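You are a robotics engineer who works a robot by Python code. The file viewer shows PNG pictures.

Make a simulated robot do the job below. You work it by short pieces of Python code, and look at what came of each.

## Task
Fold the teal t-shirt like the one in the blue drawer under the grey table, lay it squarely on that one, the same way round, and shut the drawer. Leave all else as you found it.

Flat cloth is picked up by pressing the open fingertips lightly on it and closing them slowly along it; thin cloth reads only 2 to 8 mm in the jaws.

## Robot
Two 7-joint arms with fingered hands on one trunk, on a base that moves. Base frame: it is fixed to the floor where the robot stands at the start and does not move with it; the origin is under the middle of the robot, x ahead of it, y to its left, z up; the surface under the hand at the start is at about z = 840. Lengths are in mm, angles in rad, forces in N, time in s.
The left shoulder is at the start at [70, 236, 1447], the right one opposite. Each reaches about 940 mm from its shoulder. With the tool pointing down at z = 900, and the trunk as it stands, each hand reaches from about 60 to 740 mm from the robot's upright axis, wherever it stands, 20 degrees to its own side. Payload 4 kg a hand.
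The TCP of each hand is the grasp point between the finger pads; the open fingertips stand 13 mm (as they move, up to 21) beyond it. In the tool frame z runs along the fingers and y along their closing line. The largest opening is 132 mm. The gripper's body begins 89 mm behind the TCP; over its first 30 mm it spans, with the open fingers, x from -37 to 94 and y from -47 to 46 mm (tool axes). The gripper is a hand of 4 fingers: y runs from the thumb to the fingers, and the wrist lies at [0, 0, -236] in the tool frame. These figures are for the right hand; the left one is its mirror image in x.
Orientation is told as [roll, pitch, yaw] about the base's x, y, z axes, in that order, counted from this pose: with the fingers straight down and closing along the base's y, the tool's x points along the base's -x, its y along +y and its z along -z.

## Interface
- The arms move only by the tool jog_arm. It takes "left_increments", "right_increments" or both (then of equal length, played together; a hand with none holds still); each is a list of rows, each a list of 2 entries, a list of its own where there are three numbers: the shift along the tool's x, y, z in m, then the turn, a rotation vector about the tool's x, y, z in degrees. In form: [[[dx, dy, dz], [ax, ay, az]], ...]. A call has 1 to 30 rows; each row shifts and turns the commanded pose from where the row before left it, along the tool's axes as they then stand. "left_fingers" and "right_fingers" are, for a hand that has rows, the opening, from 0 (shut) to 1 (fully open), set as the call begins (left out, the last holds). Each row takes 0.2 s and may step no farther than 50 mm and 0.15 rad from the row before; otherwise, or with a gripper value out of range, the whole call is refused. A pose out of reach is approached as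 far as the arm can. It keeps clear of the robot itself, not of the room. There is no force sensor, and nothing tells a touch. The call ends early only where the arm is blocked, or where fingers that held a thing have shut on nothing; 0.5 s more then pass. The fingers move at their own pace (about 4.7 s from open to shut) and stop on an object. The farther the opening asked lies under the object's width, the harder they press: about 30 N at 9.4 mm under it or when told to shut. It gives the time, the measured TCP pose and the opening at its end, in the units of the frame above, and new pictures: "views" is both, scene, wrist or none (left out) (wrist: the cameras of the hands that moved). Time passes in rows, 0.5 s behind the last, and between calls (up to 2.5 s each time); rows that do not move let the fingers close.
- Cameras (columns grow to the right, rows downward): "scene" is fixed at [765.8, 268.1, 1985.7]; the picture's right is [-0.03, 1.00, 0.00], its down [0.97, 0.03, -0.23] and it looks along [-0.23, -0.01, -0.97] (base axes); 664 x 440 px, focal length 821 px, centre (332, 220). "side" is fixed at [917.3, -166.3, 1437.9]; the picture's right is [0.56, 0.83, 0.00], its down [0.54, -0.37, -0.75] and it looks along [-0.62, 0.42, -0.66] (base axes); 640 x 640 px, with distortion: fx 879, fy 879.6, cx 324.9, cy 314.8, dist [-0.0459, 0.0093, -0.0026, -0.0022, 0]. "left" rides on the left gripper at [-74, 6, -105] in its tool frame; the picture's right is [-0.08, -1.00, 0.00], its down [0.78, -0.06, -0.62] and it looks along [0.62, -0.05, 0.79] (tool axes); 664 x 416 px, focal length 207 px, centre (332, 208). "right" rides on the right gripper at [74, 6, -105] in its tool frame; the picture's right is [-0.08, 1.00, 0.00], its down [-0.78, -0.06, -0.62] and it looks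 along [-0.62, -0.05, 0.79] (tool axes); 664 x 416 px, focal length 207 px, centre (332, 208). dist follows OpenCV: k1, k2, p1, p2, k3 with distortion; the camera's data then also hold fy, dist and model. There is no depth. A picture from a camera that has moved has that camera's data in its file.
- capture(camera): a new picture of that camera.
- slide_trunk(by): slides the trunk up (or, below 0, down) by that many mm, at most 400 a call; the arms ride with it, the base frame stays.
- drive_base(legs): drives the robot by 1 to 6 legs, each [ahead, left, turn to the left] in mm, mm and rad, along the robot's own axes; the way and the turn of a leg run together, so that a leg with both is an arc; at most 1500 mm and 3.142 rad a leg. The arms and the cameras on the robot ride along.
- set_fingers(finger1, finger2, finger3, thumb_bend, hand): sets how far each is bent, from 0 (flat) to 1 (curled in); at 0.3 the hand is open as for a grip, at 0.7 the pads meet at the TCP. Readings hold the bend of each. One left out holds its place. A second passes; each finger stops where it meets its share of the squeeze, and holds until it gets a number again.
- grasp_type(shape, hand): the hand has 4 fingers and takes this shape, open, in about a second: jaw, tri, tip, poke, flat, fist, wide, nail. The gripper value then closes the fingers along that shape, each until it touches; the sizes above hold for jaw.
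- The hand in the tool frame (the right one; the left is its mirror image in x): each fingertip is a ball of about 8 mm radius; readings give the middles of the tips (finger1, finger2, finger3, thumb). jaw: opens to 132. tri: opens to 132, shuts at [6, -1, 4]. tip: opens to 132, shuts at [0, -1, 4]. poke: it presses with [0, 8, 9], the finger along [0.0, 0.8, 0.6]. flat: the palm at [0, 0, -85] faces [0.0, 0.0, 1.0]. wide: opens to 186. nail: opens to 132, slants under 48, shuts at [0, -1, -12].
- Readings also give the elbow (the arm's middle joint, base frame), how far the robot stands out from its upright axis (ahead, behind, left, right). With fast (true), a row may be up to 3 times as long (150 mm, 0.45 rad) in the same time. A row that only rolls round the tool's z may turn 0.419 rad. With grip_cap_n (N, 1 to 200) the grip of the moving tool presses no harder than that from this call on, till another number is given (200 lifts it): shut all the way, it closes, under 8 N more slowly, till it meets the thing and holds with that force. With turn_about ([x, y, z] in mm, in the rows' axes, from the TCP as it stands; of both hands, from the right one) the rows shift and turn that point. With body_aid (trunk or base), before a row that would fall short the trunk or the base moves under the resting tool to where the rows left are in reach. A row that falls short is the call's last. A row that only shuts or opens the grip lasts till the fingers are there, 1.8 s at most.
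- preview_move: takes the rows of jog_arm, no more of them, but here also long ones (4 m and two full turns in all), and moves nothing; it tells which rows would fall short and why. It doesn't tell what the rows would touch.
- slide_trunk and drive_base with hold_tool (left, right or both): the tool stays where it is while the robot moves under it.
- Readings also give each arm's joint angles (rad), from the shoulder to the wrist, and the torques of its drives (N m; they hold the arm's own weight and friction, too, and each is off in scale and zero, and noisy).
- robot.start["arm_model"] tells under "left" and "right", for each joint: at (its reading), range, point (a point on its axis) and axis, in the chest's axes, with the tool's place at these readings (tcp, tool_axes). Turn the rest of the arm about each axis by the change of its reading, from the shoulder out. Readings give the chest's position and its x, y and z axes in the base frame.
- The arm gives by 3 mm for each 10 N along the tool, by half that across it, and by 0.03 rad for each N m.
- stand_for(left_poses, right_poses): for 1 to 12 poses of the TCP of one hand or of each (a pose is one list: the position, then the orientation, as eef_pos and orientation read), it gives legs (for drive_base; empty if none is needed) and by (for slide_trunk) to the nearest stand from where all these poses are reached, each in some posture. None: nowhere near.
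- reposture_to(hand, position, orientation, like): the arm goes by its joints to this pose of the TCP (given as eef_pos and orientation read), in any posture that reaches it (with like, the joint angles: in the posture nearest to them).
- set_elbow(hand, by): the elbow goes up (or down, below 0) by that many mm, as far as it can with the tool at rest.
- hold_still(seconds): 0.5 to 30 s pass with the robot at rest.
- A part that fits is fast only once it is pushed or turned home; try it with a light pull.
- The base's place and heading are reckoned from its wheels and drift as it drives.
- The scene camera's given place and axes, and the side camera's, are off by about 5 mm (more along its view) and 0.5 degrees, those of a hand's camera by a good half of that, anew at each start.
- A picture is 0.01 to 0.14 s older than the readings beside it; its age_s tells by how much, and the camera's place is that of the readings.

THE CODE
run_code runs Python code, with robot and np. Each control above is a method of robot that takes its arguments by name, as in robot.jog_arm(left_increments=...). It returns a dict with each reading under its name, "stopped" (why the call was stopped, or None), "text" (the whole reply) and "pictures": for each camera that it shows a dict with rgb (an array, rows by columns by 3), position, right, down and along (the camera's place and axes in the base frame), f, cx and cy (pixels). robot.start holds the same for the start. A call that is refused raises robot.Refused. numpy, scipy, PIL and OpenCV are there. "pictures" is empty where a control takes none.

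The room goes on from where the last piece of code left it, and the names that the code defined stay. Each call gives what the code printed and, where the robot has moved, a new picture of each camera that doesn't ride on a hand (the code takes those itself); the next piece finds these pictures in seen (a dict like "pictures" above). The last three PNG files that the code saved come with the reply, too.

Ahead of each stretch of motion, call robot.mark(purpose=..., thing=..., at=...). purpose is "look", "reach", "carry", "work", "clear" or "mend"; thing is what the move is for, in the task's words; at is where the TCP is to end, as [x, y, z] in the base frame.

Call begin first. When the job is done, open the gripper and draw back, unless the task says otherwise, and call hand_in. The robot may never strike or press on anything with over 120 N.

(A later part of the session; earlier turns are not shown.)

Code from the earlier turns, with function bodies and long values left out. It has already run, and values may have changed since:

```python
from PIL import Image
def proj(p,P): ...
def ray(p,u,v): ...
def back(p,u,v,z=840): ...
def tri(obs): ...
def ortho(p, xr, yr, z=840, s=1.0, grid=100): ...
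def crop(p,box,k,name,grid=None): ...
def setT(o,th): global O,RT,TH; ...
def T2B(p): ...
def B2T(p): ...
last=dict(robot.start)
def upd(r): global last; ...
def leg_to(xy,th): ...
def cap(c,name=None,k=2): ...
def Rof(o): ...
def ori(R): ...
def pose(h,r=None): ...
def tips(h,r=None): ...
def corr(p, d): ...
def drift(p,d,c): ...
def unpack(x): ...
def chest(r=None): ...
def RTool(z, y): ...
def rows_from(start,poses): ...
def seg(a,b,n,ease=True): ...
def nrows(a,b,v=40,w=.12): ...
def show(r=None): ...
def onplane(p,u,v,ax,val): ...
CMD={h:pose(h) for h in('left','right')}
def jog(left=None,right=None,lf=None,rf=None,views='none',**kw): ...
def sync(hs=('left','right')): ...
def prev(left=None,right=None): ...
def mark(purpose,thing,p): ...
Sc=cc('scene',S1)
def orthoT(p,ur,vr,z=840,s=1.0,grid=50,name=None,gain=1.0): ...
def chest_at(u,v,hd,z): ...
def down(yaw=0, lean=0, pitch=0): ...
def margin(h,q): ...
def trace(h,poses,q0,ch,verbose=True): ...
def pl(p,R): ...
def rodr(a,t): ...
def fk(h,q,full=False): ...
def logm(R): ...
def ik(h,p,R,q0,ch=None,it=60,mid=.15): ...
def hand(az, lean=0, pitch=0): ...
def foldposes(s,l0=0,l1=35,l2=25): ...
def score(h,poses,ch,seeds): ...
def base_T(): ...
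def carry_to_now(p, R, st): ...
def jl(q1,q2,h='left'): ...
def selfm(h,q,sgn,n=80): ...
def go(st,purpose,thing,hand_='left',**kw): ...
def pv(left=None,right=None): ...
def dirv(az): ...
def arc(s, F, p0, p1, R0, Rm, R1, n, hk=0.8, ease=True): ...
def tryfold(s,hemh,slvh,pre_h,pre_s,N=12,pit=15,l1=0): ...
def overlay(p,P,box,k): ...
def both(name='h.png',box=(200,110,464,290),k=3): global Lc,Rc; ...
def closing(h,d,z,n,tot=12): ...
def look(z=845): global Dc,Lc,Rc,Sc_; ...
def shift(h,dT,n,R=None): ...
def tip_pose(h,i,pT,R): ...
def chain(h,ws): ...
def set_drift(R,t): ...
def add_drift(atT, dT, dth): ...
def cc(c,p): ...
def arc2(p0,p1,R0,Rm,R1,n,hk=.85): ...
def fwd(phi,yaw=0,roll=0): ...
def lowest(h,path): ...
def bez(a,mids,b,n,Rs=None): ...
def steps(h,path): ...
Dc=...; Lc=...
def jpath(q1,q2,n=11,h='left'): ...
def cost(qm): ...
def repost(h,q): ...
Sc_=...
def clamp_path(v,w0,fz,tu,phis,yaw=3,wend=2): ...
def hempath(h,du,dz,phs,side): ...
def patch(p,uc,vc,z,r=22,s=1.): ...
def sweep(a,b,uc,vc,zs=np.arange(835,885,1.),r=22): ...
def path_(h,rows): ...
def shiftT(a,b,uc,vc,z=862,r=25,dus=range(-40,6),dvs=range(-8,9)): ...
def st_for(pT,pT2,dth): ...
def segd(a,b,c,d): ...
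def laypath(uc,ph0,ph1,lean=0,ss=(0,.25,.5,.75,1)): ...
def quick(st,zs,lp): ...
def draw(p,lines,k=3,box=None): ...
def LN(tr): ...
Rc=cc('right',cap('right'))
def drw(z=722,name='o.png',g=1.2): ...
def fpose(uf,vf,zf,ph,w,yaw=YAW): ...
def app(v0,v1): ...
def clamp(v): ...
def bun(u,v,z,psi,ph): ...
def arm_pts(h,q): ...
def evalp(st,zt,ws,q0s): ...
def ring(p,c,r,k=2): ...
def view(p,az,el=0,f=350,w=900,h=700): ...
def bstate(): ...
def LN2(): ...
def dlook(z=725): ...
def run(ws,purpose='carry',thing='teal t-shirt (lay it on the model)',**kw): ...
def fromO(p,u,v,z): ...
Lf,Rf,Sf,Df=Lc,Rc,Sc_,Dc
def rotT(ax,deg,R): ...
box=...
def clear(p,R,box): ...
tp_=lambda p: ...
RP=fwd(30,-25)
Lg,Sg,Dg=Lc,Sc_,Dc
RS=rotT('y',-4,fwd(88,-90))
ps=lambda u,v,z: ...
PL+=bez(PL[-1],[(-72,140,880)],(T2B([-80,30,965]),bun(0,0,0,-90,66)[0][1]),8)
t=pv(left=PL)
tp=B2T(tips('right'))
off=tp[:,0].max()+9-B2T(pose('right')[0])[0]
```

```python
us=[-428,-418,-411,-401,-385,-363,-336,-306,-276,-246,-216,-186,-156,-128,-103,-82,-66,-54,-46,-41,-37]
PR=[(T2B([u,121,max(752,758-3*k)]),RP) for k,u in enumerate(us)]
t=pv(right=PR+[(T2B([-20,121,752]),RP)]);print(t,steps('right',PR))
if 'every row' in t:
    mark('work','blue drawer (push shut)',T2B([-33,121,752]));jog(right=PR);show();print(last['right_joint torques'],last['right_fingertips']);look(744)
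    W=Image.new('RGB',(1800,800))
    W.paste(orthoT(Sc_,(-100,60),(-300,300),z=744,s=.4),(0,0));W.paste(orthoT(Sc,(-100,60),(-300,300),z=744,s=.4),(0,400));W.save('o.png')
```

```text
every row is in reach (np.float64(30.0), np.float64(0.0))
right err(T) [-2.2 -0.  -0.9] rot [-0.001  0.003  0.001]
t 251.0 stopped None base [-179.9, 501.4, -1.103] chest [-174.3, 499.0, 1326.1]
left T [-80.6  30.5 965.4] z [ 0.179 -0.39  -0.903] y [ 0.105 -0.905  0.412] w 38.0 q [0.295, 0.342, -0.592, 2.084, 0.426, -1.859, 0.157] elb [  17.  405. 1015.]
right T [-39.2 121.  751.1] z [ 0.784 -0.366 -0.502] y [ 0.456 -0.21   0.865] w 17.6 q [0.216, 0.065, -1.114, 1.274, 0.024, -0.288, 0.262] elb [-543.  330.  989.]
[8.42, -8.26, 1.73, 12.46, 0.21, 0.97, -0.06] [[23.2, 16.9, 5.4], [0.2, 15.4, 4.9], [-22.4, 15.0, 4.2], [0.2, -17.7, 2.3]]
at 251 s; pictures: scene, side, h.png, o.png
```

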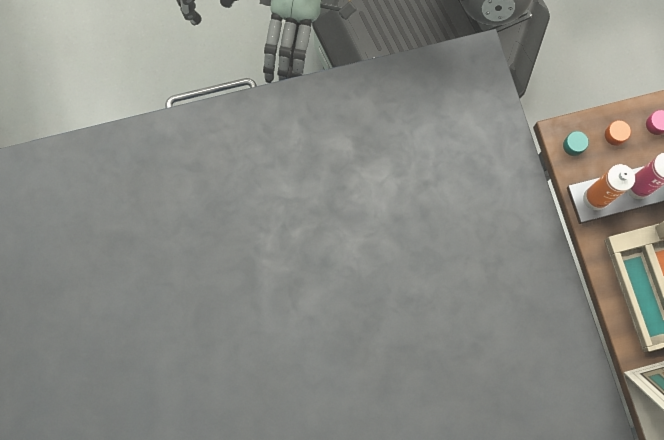

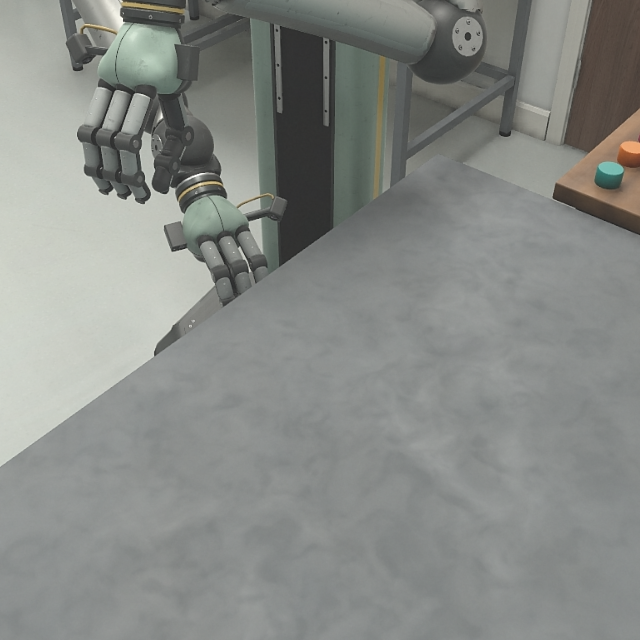

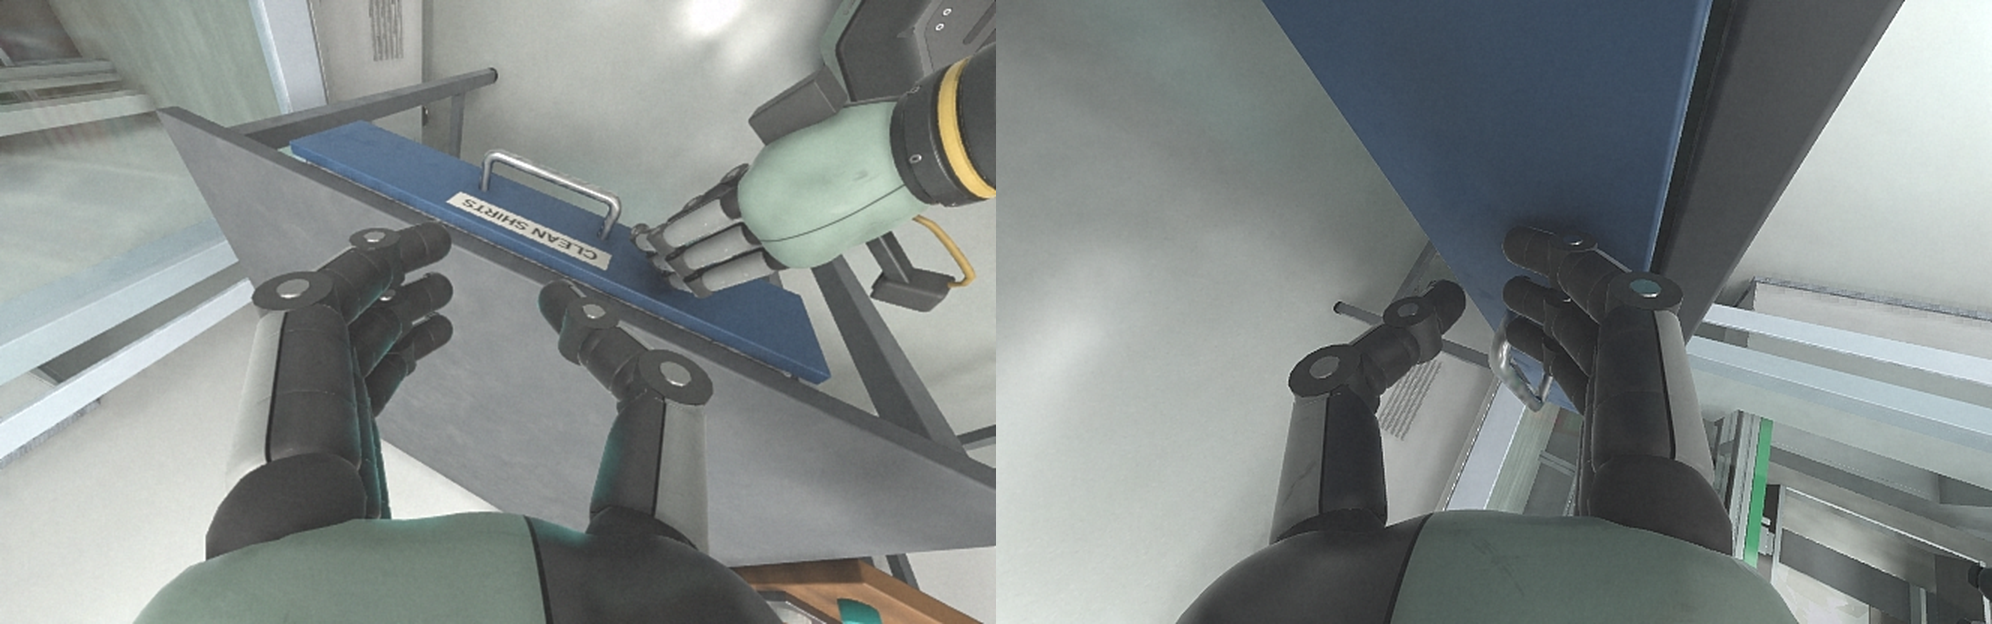

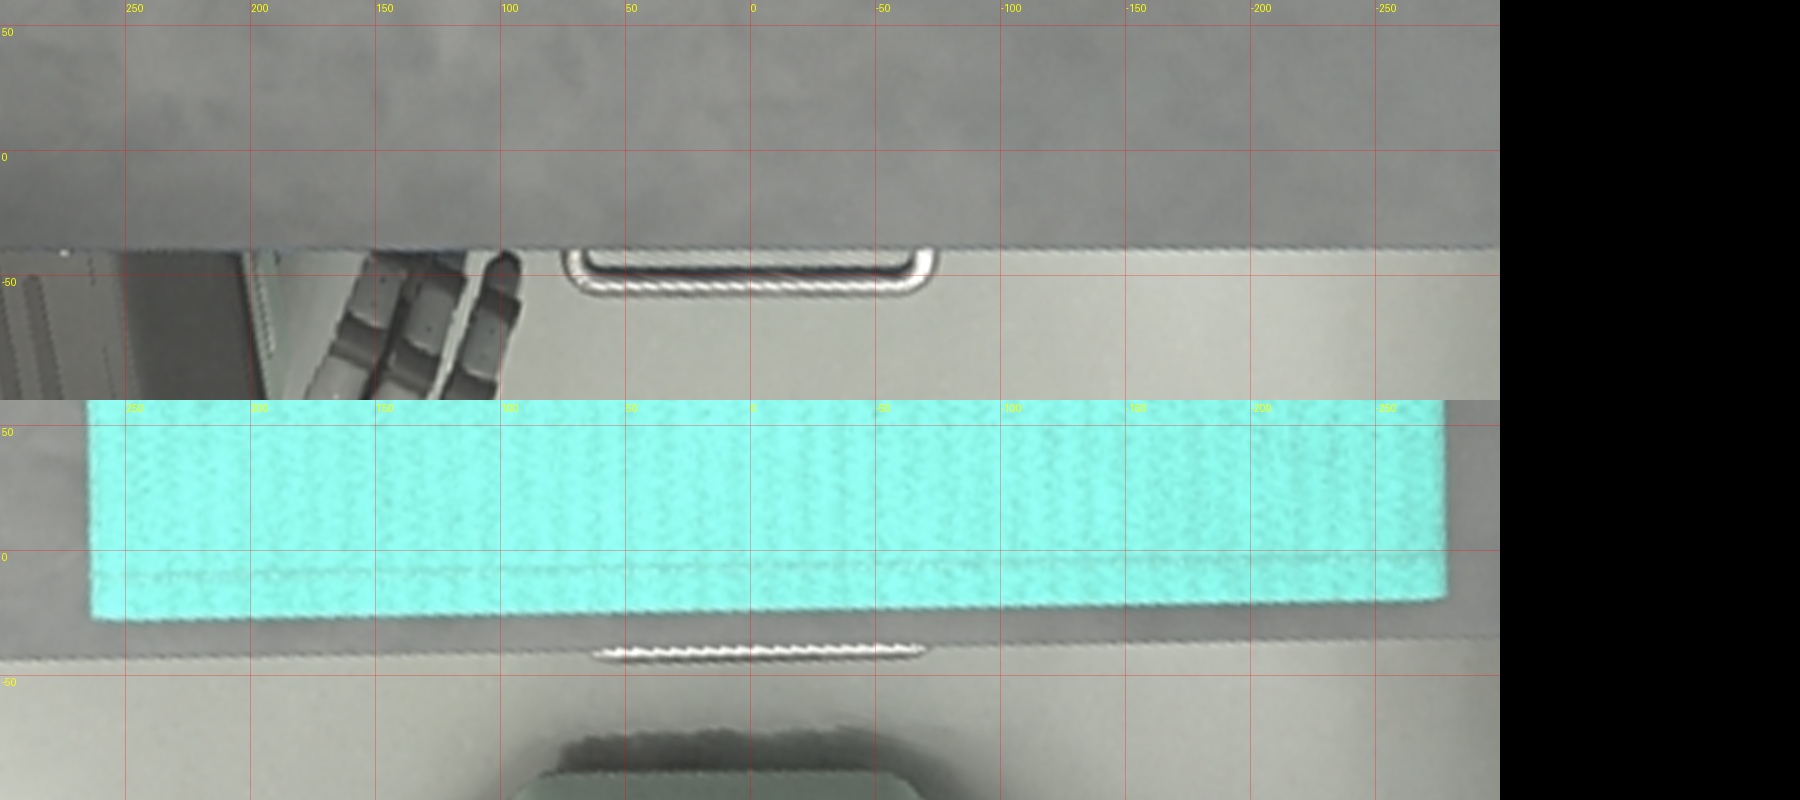

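```python
jog(right=[(T2B([u,121,752]),RP) for u in(-32,-27,-23,-20)]);show();print(last['right_joint torques'],last['right_fingertips']);look(744)
Sref=dict(Sc_);Sref['rgb']=Sc['rgb']
W=Image.new('RGB',(1500,800))
W.paste(orthoT(Sc_,(-100,60),(-300,300),z=744,s=.4),(0,0));W.paste(orthoT(Sref,(-100,60),(-300,300),z=744,s=.4),(0,400));W.save('o.png')
```

```text
right err(T) [-3.5 -0.3  0.2] rot [ 0.001 -0.002  0.001]
t 252.2 stopped None base [-179.9, 501.4, -1.103] chest [-175.1, 499.0, 1326.3]
left T [-81.2  30.2 965.3] z [ 0.18  -0.39  -0.903] y [ 0.105 -0.905  0.412] w 38.0 q [0.295, 0.342, -0.592, 2.084, 0.426, -1.859, 0.157] elb [  17.  405. 1015.]
right T [-23.5 120.7 752.2] z [ 0.787 -0.365 -0.498] y [ 0.451 -0.212  0.867] w 17.6 q [0.23, 0.019, -1.115, 1.222, 0.03, -0.281, 0.258] elb [-527.  328.  991.]
[8.28, -9.98, 1.26, 11.92, -0.39, 0.95, 0.06] [[23.1, 14.9, 4.8], [0.2, 15.4, 4.9], [-22.4, 15.0, 4.2], [0.2, -17.7, 2.3]]
at 252 s; pictures: scene, side, h.png, o.png
```

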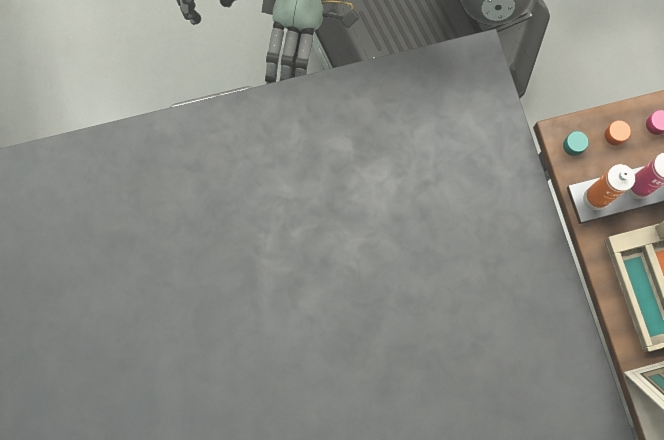

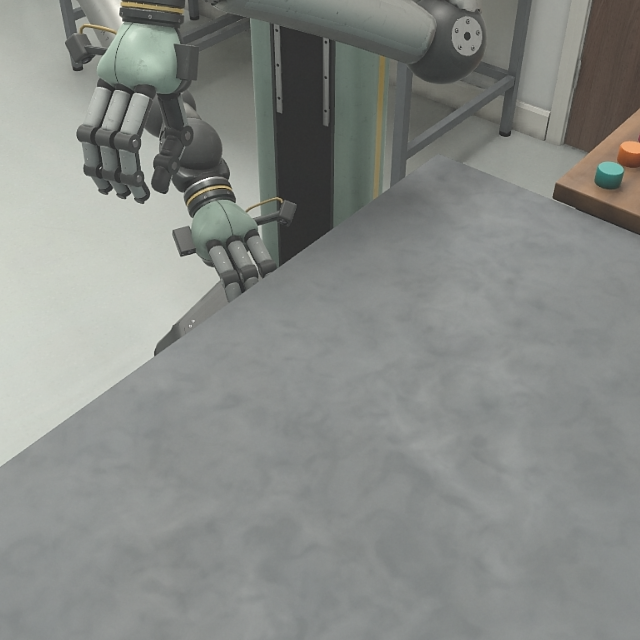

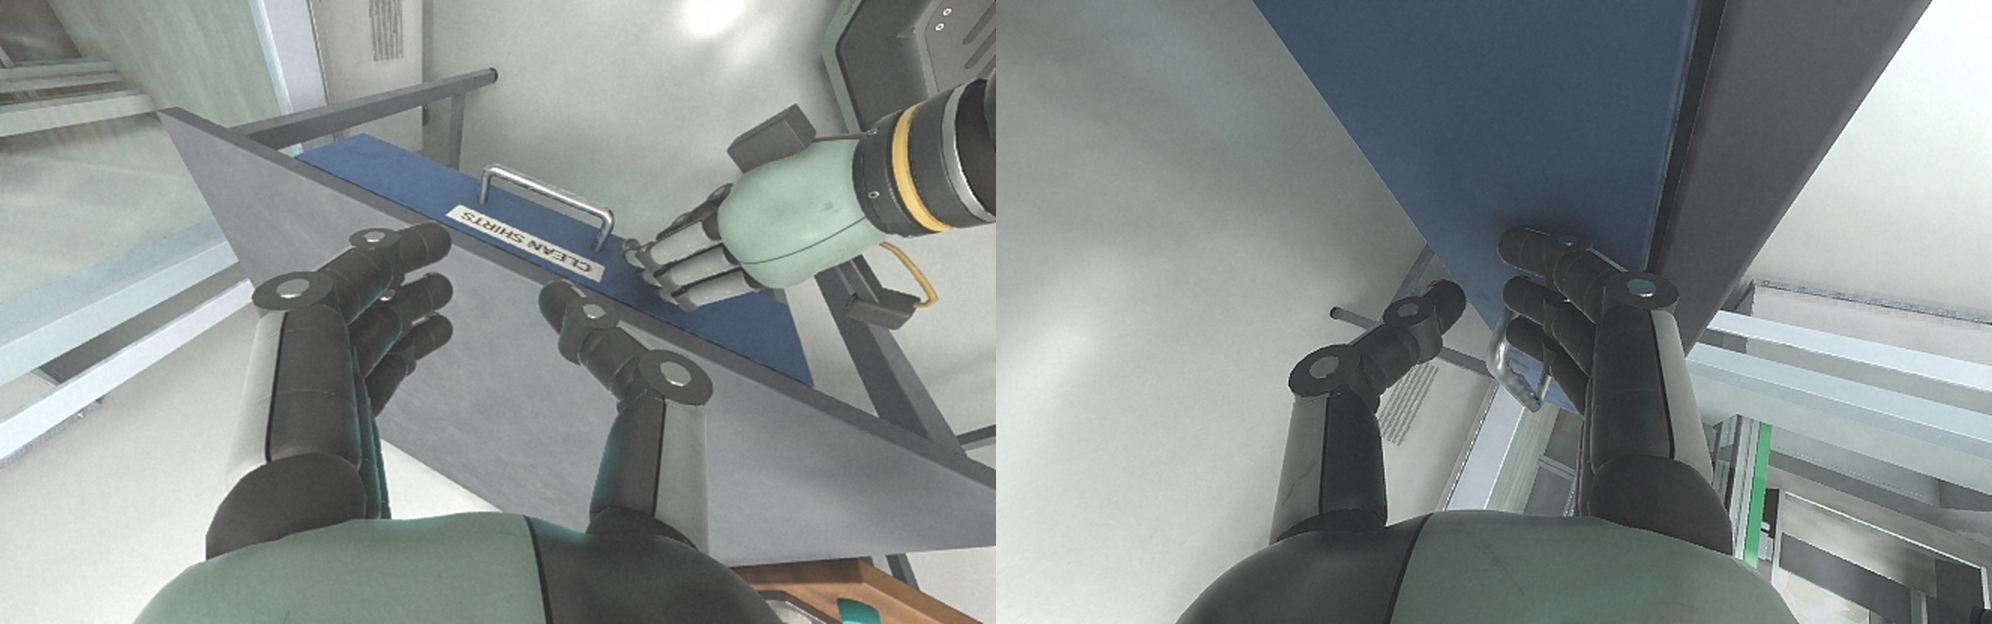

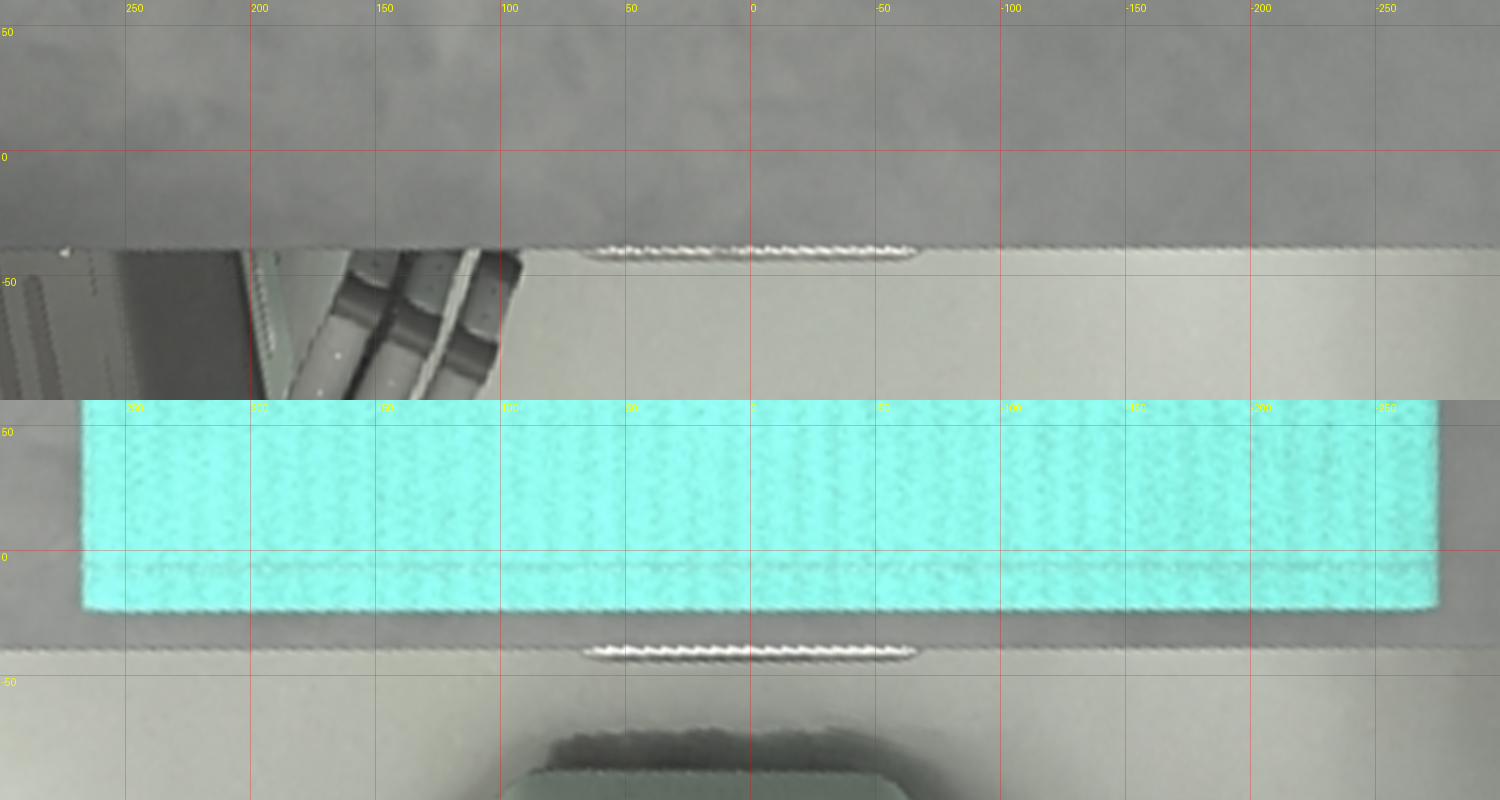

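```python
PR=bez(CMD['right'],[(-120,125,760)],(T2B([-330,100,830]),fwd(30,-40)),14)
PL=seg(CMD['left'],(T2B([-110,10,1010]),fwd(48,-82)),14)
t=pv(PL,PR);print(t,steps('left',PL),steps('right',PR))
if 'every row' in t:
    mark('clear','blue drawer',PR[-1][0]);jog(PL,PR,lf=.75,rf=.75);show();look(744)
    W=Image.new('RGB',(1500,800))
    W.paste(orthoT(Sc_,(-100,60),(-300,300),z=744,s=.4),(0,0));W.paste(orthoT(Sref,(-100,60),(-300,300),z=744,s=.4),(0,400));W.save('o.png')
    W=Image.new('RGB',(1328,440));W.paste(Image.fromarray(robot.start['pictures']['scene']['rgb']) if 'scene' in robot.start['pictures'] else Image.fromarray(Sc['rgb']),(0,0));W.paste(Image.fromarray(Sc_['rgb']),(664,0));W.save('a.png')
```

```text
every row is in reach (np.float64(4.9), np.float64(0.028)) (np.float64(26.3), np.float64(0.021))
left err(T) [-1.3  0.6  0.7] rot [-0.002 -0.002  0.001]
right err(T) [-1.2 -0.6  0.4] rot [0.004 0.001 0.005]
t 255.5 stopped None base [-179.9, 501.4, -1.103] chest [-176.0, 499.1, 1326.2]
left T [-111.3   10.6 1010.7] z [ 0.095 -0.664 -0.742] y [ 0.103 -0.735  0.671] w 95.2 q [0.225, 0.387, -0.632, 2.231, 0.459, -1.578, 0.23] elb [  27.  432. 1012.]
right T [-331.2   99.4  830.4] z [ 0.666 -0.552 -0.503] y [ 0.386 -0.323  0.864] w 98.0 q [-0.113, 0.794, -0.901, 2.028, 0.152, -0.358, 0.463] elb [-794.  381. 1065.]
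at 255 s; pictures: scene, side, h.png, o.png, a.png
```

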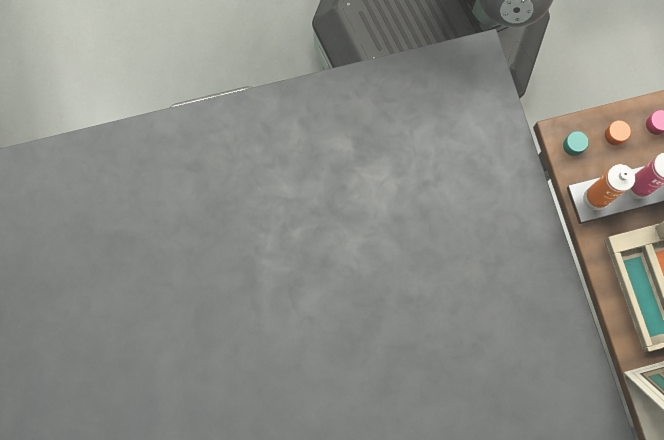

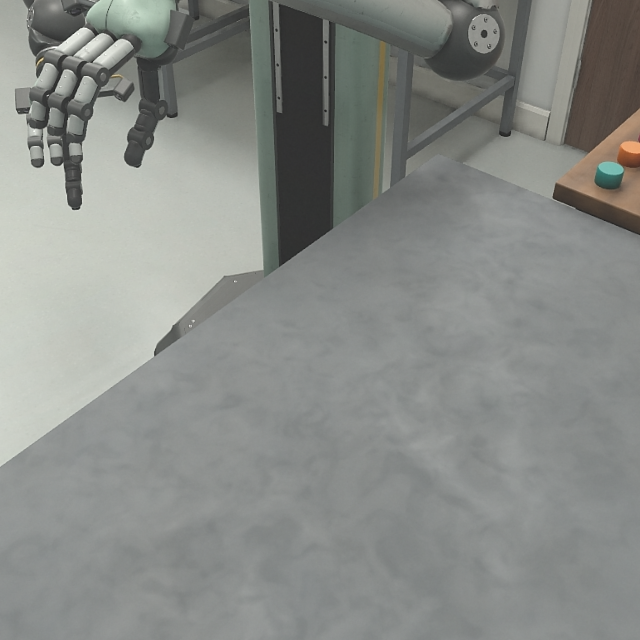

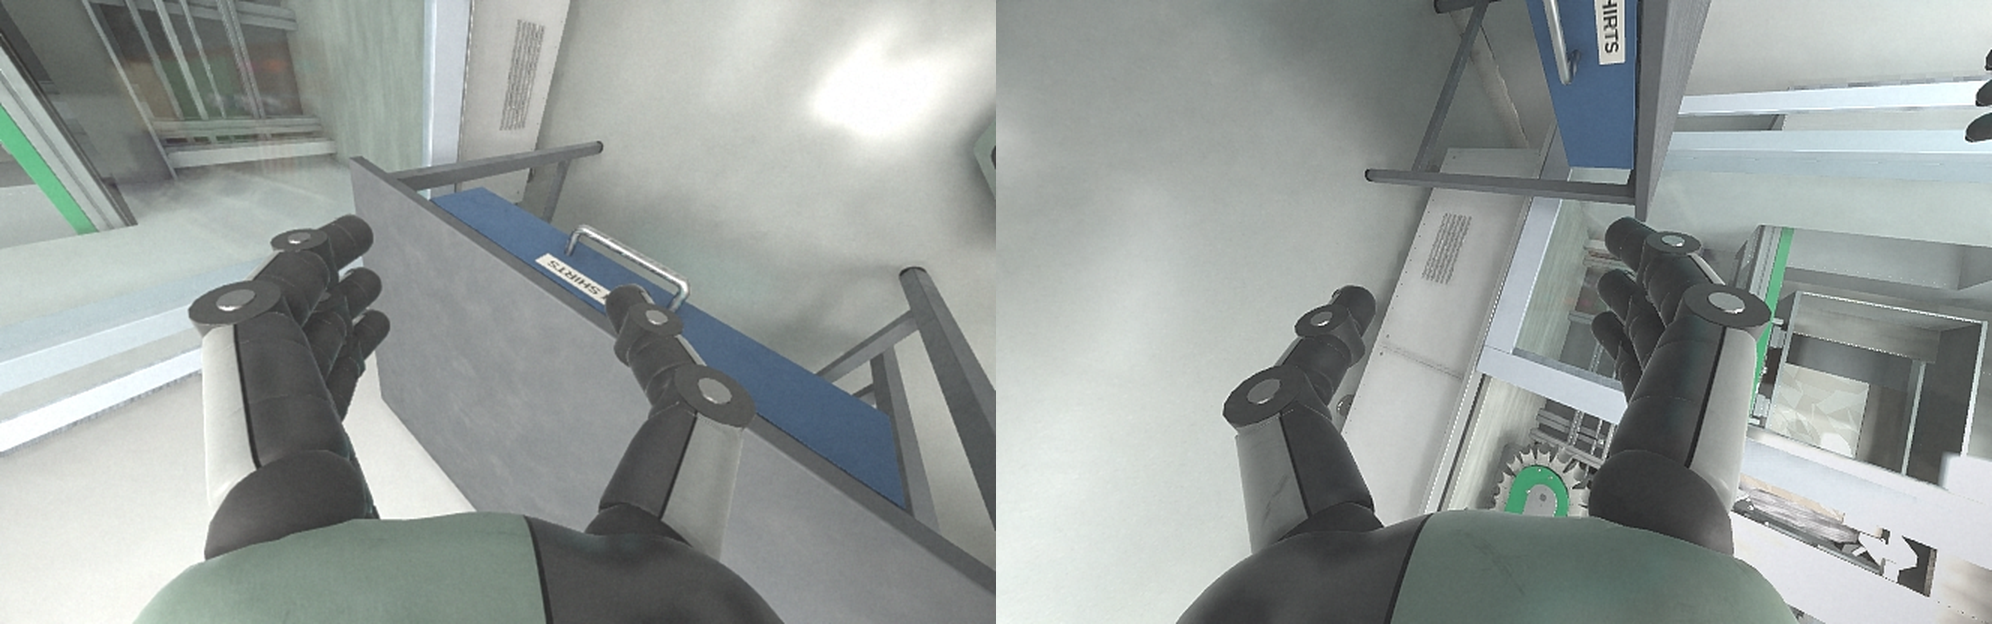

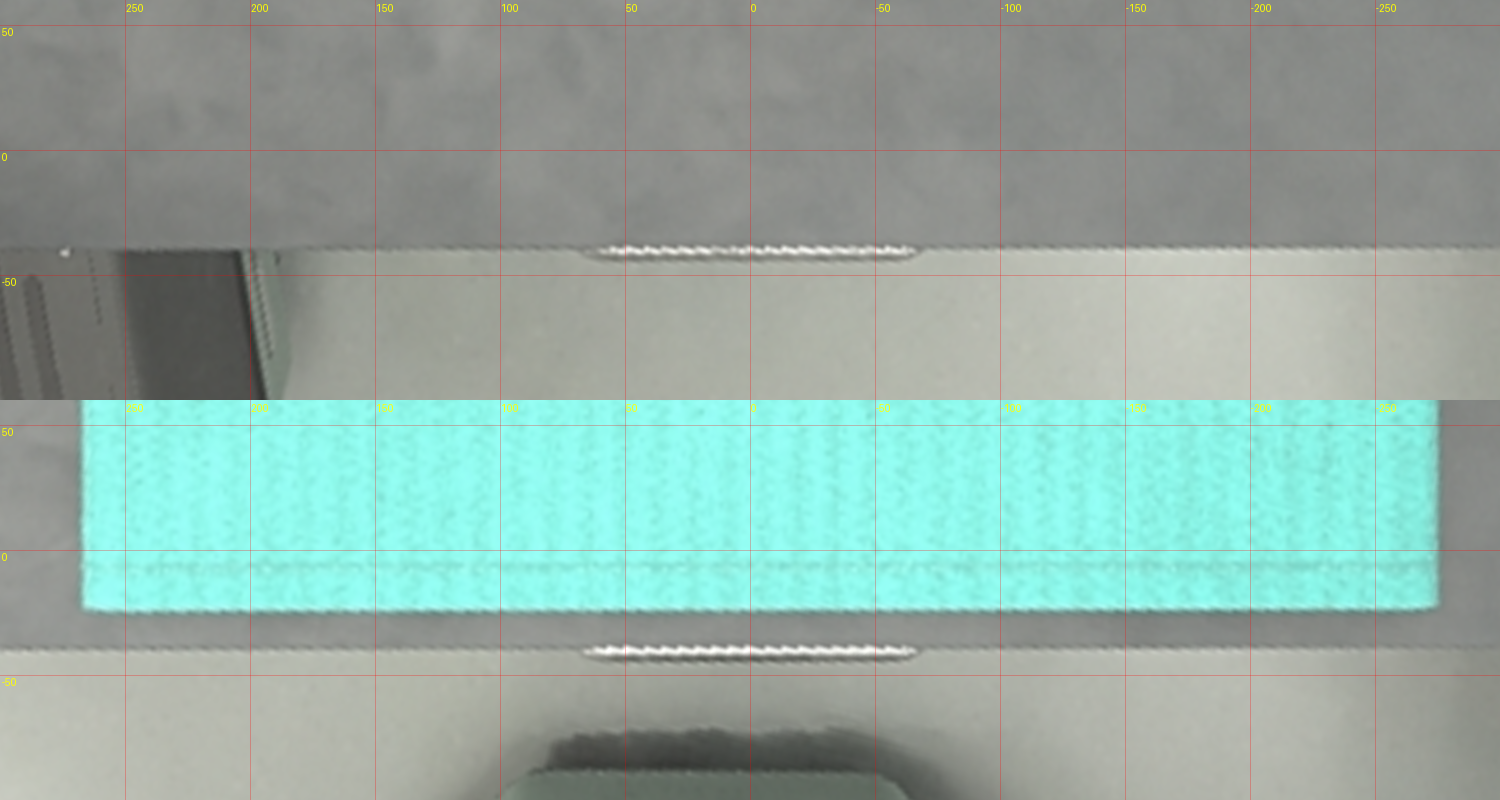

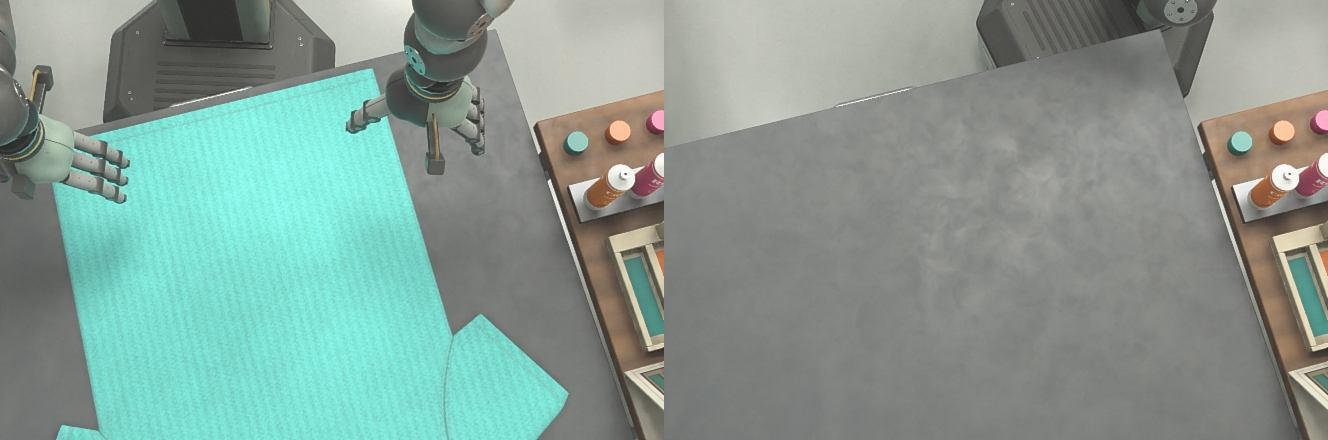

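Request:
hand_in()

```text
Handed in.
```

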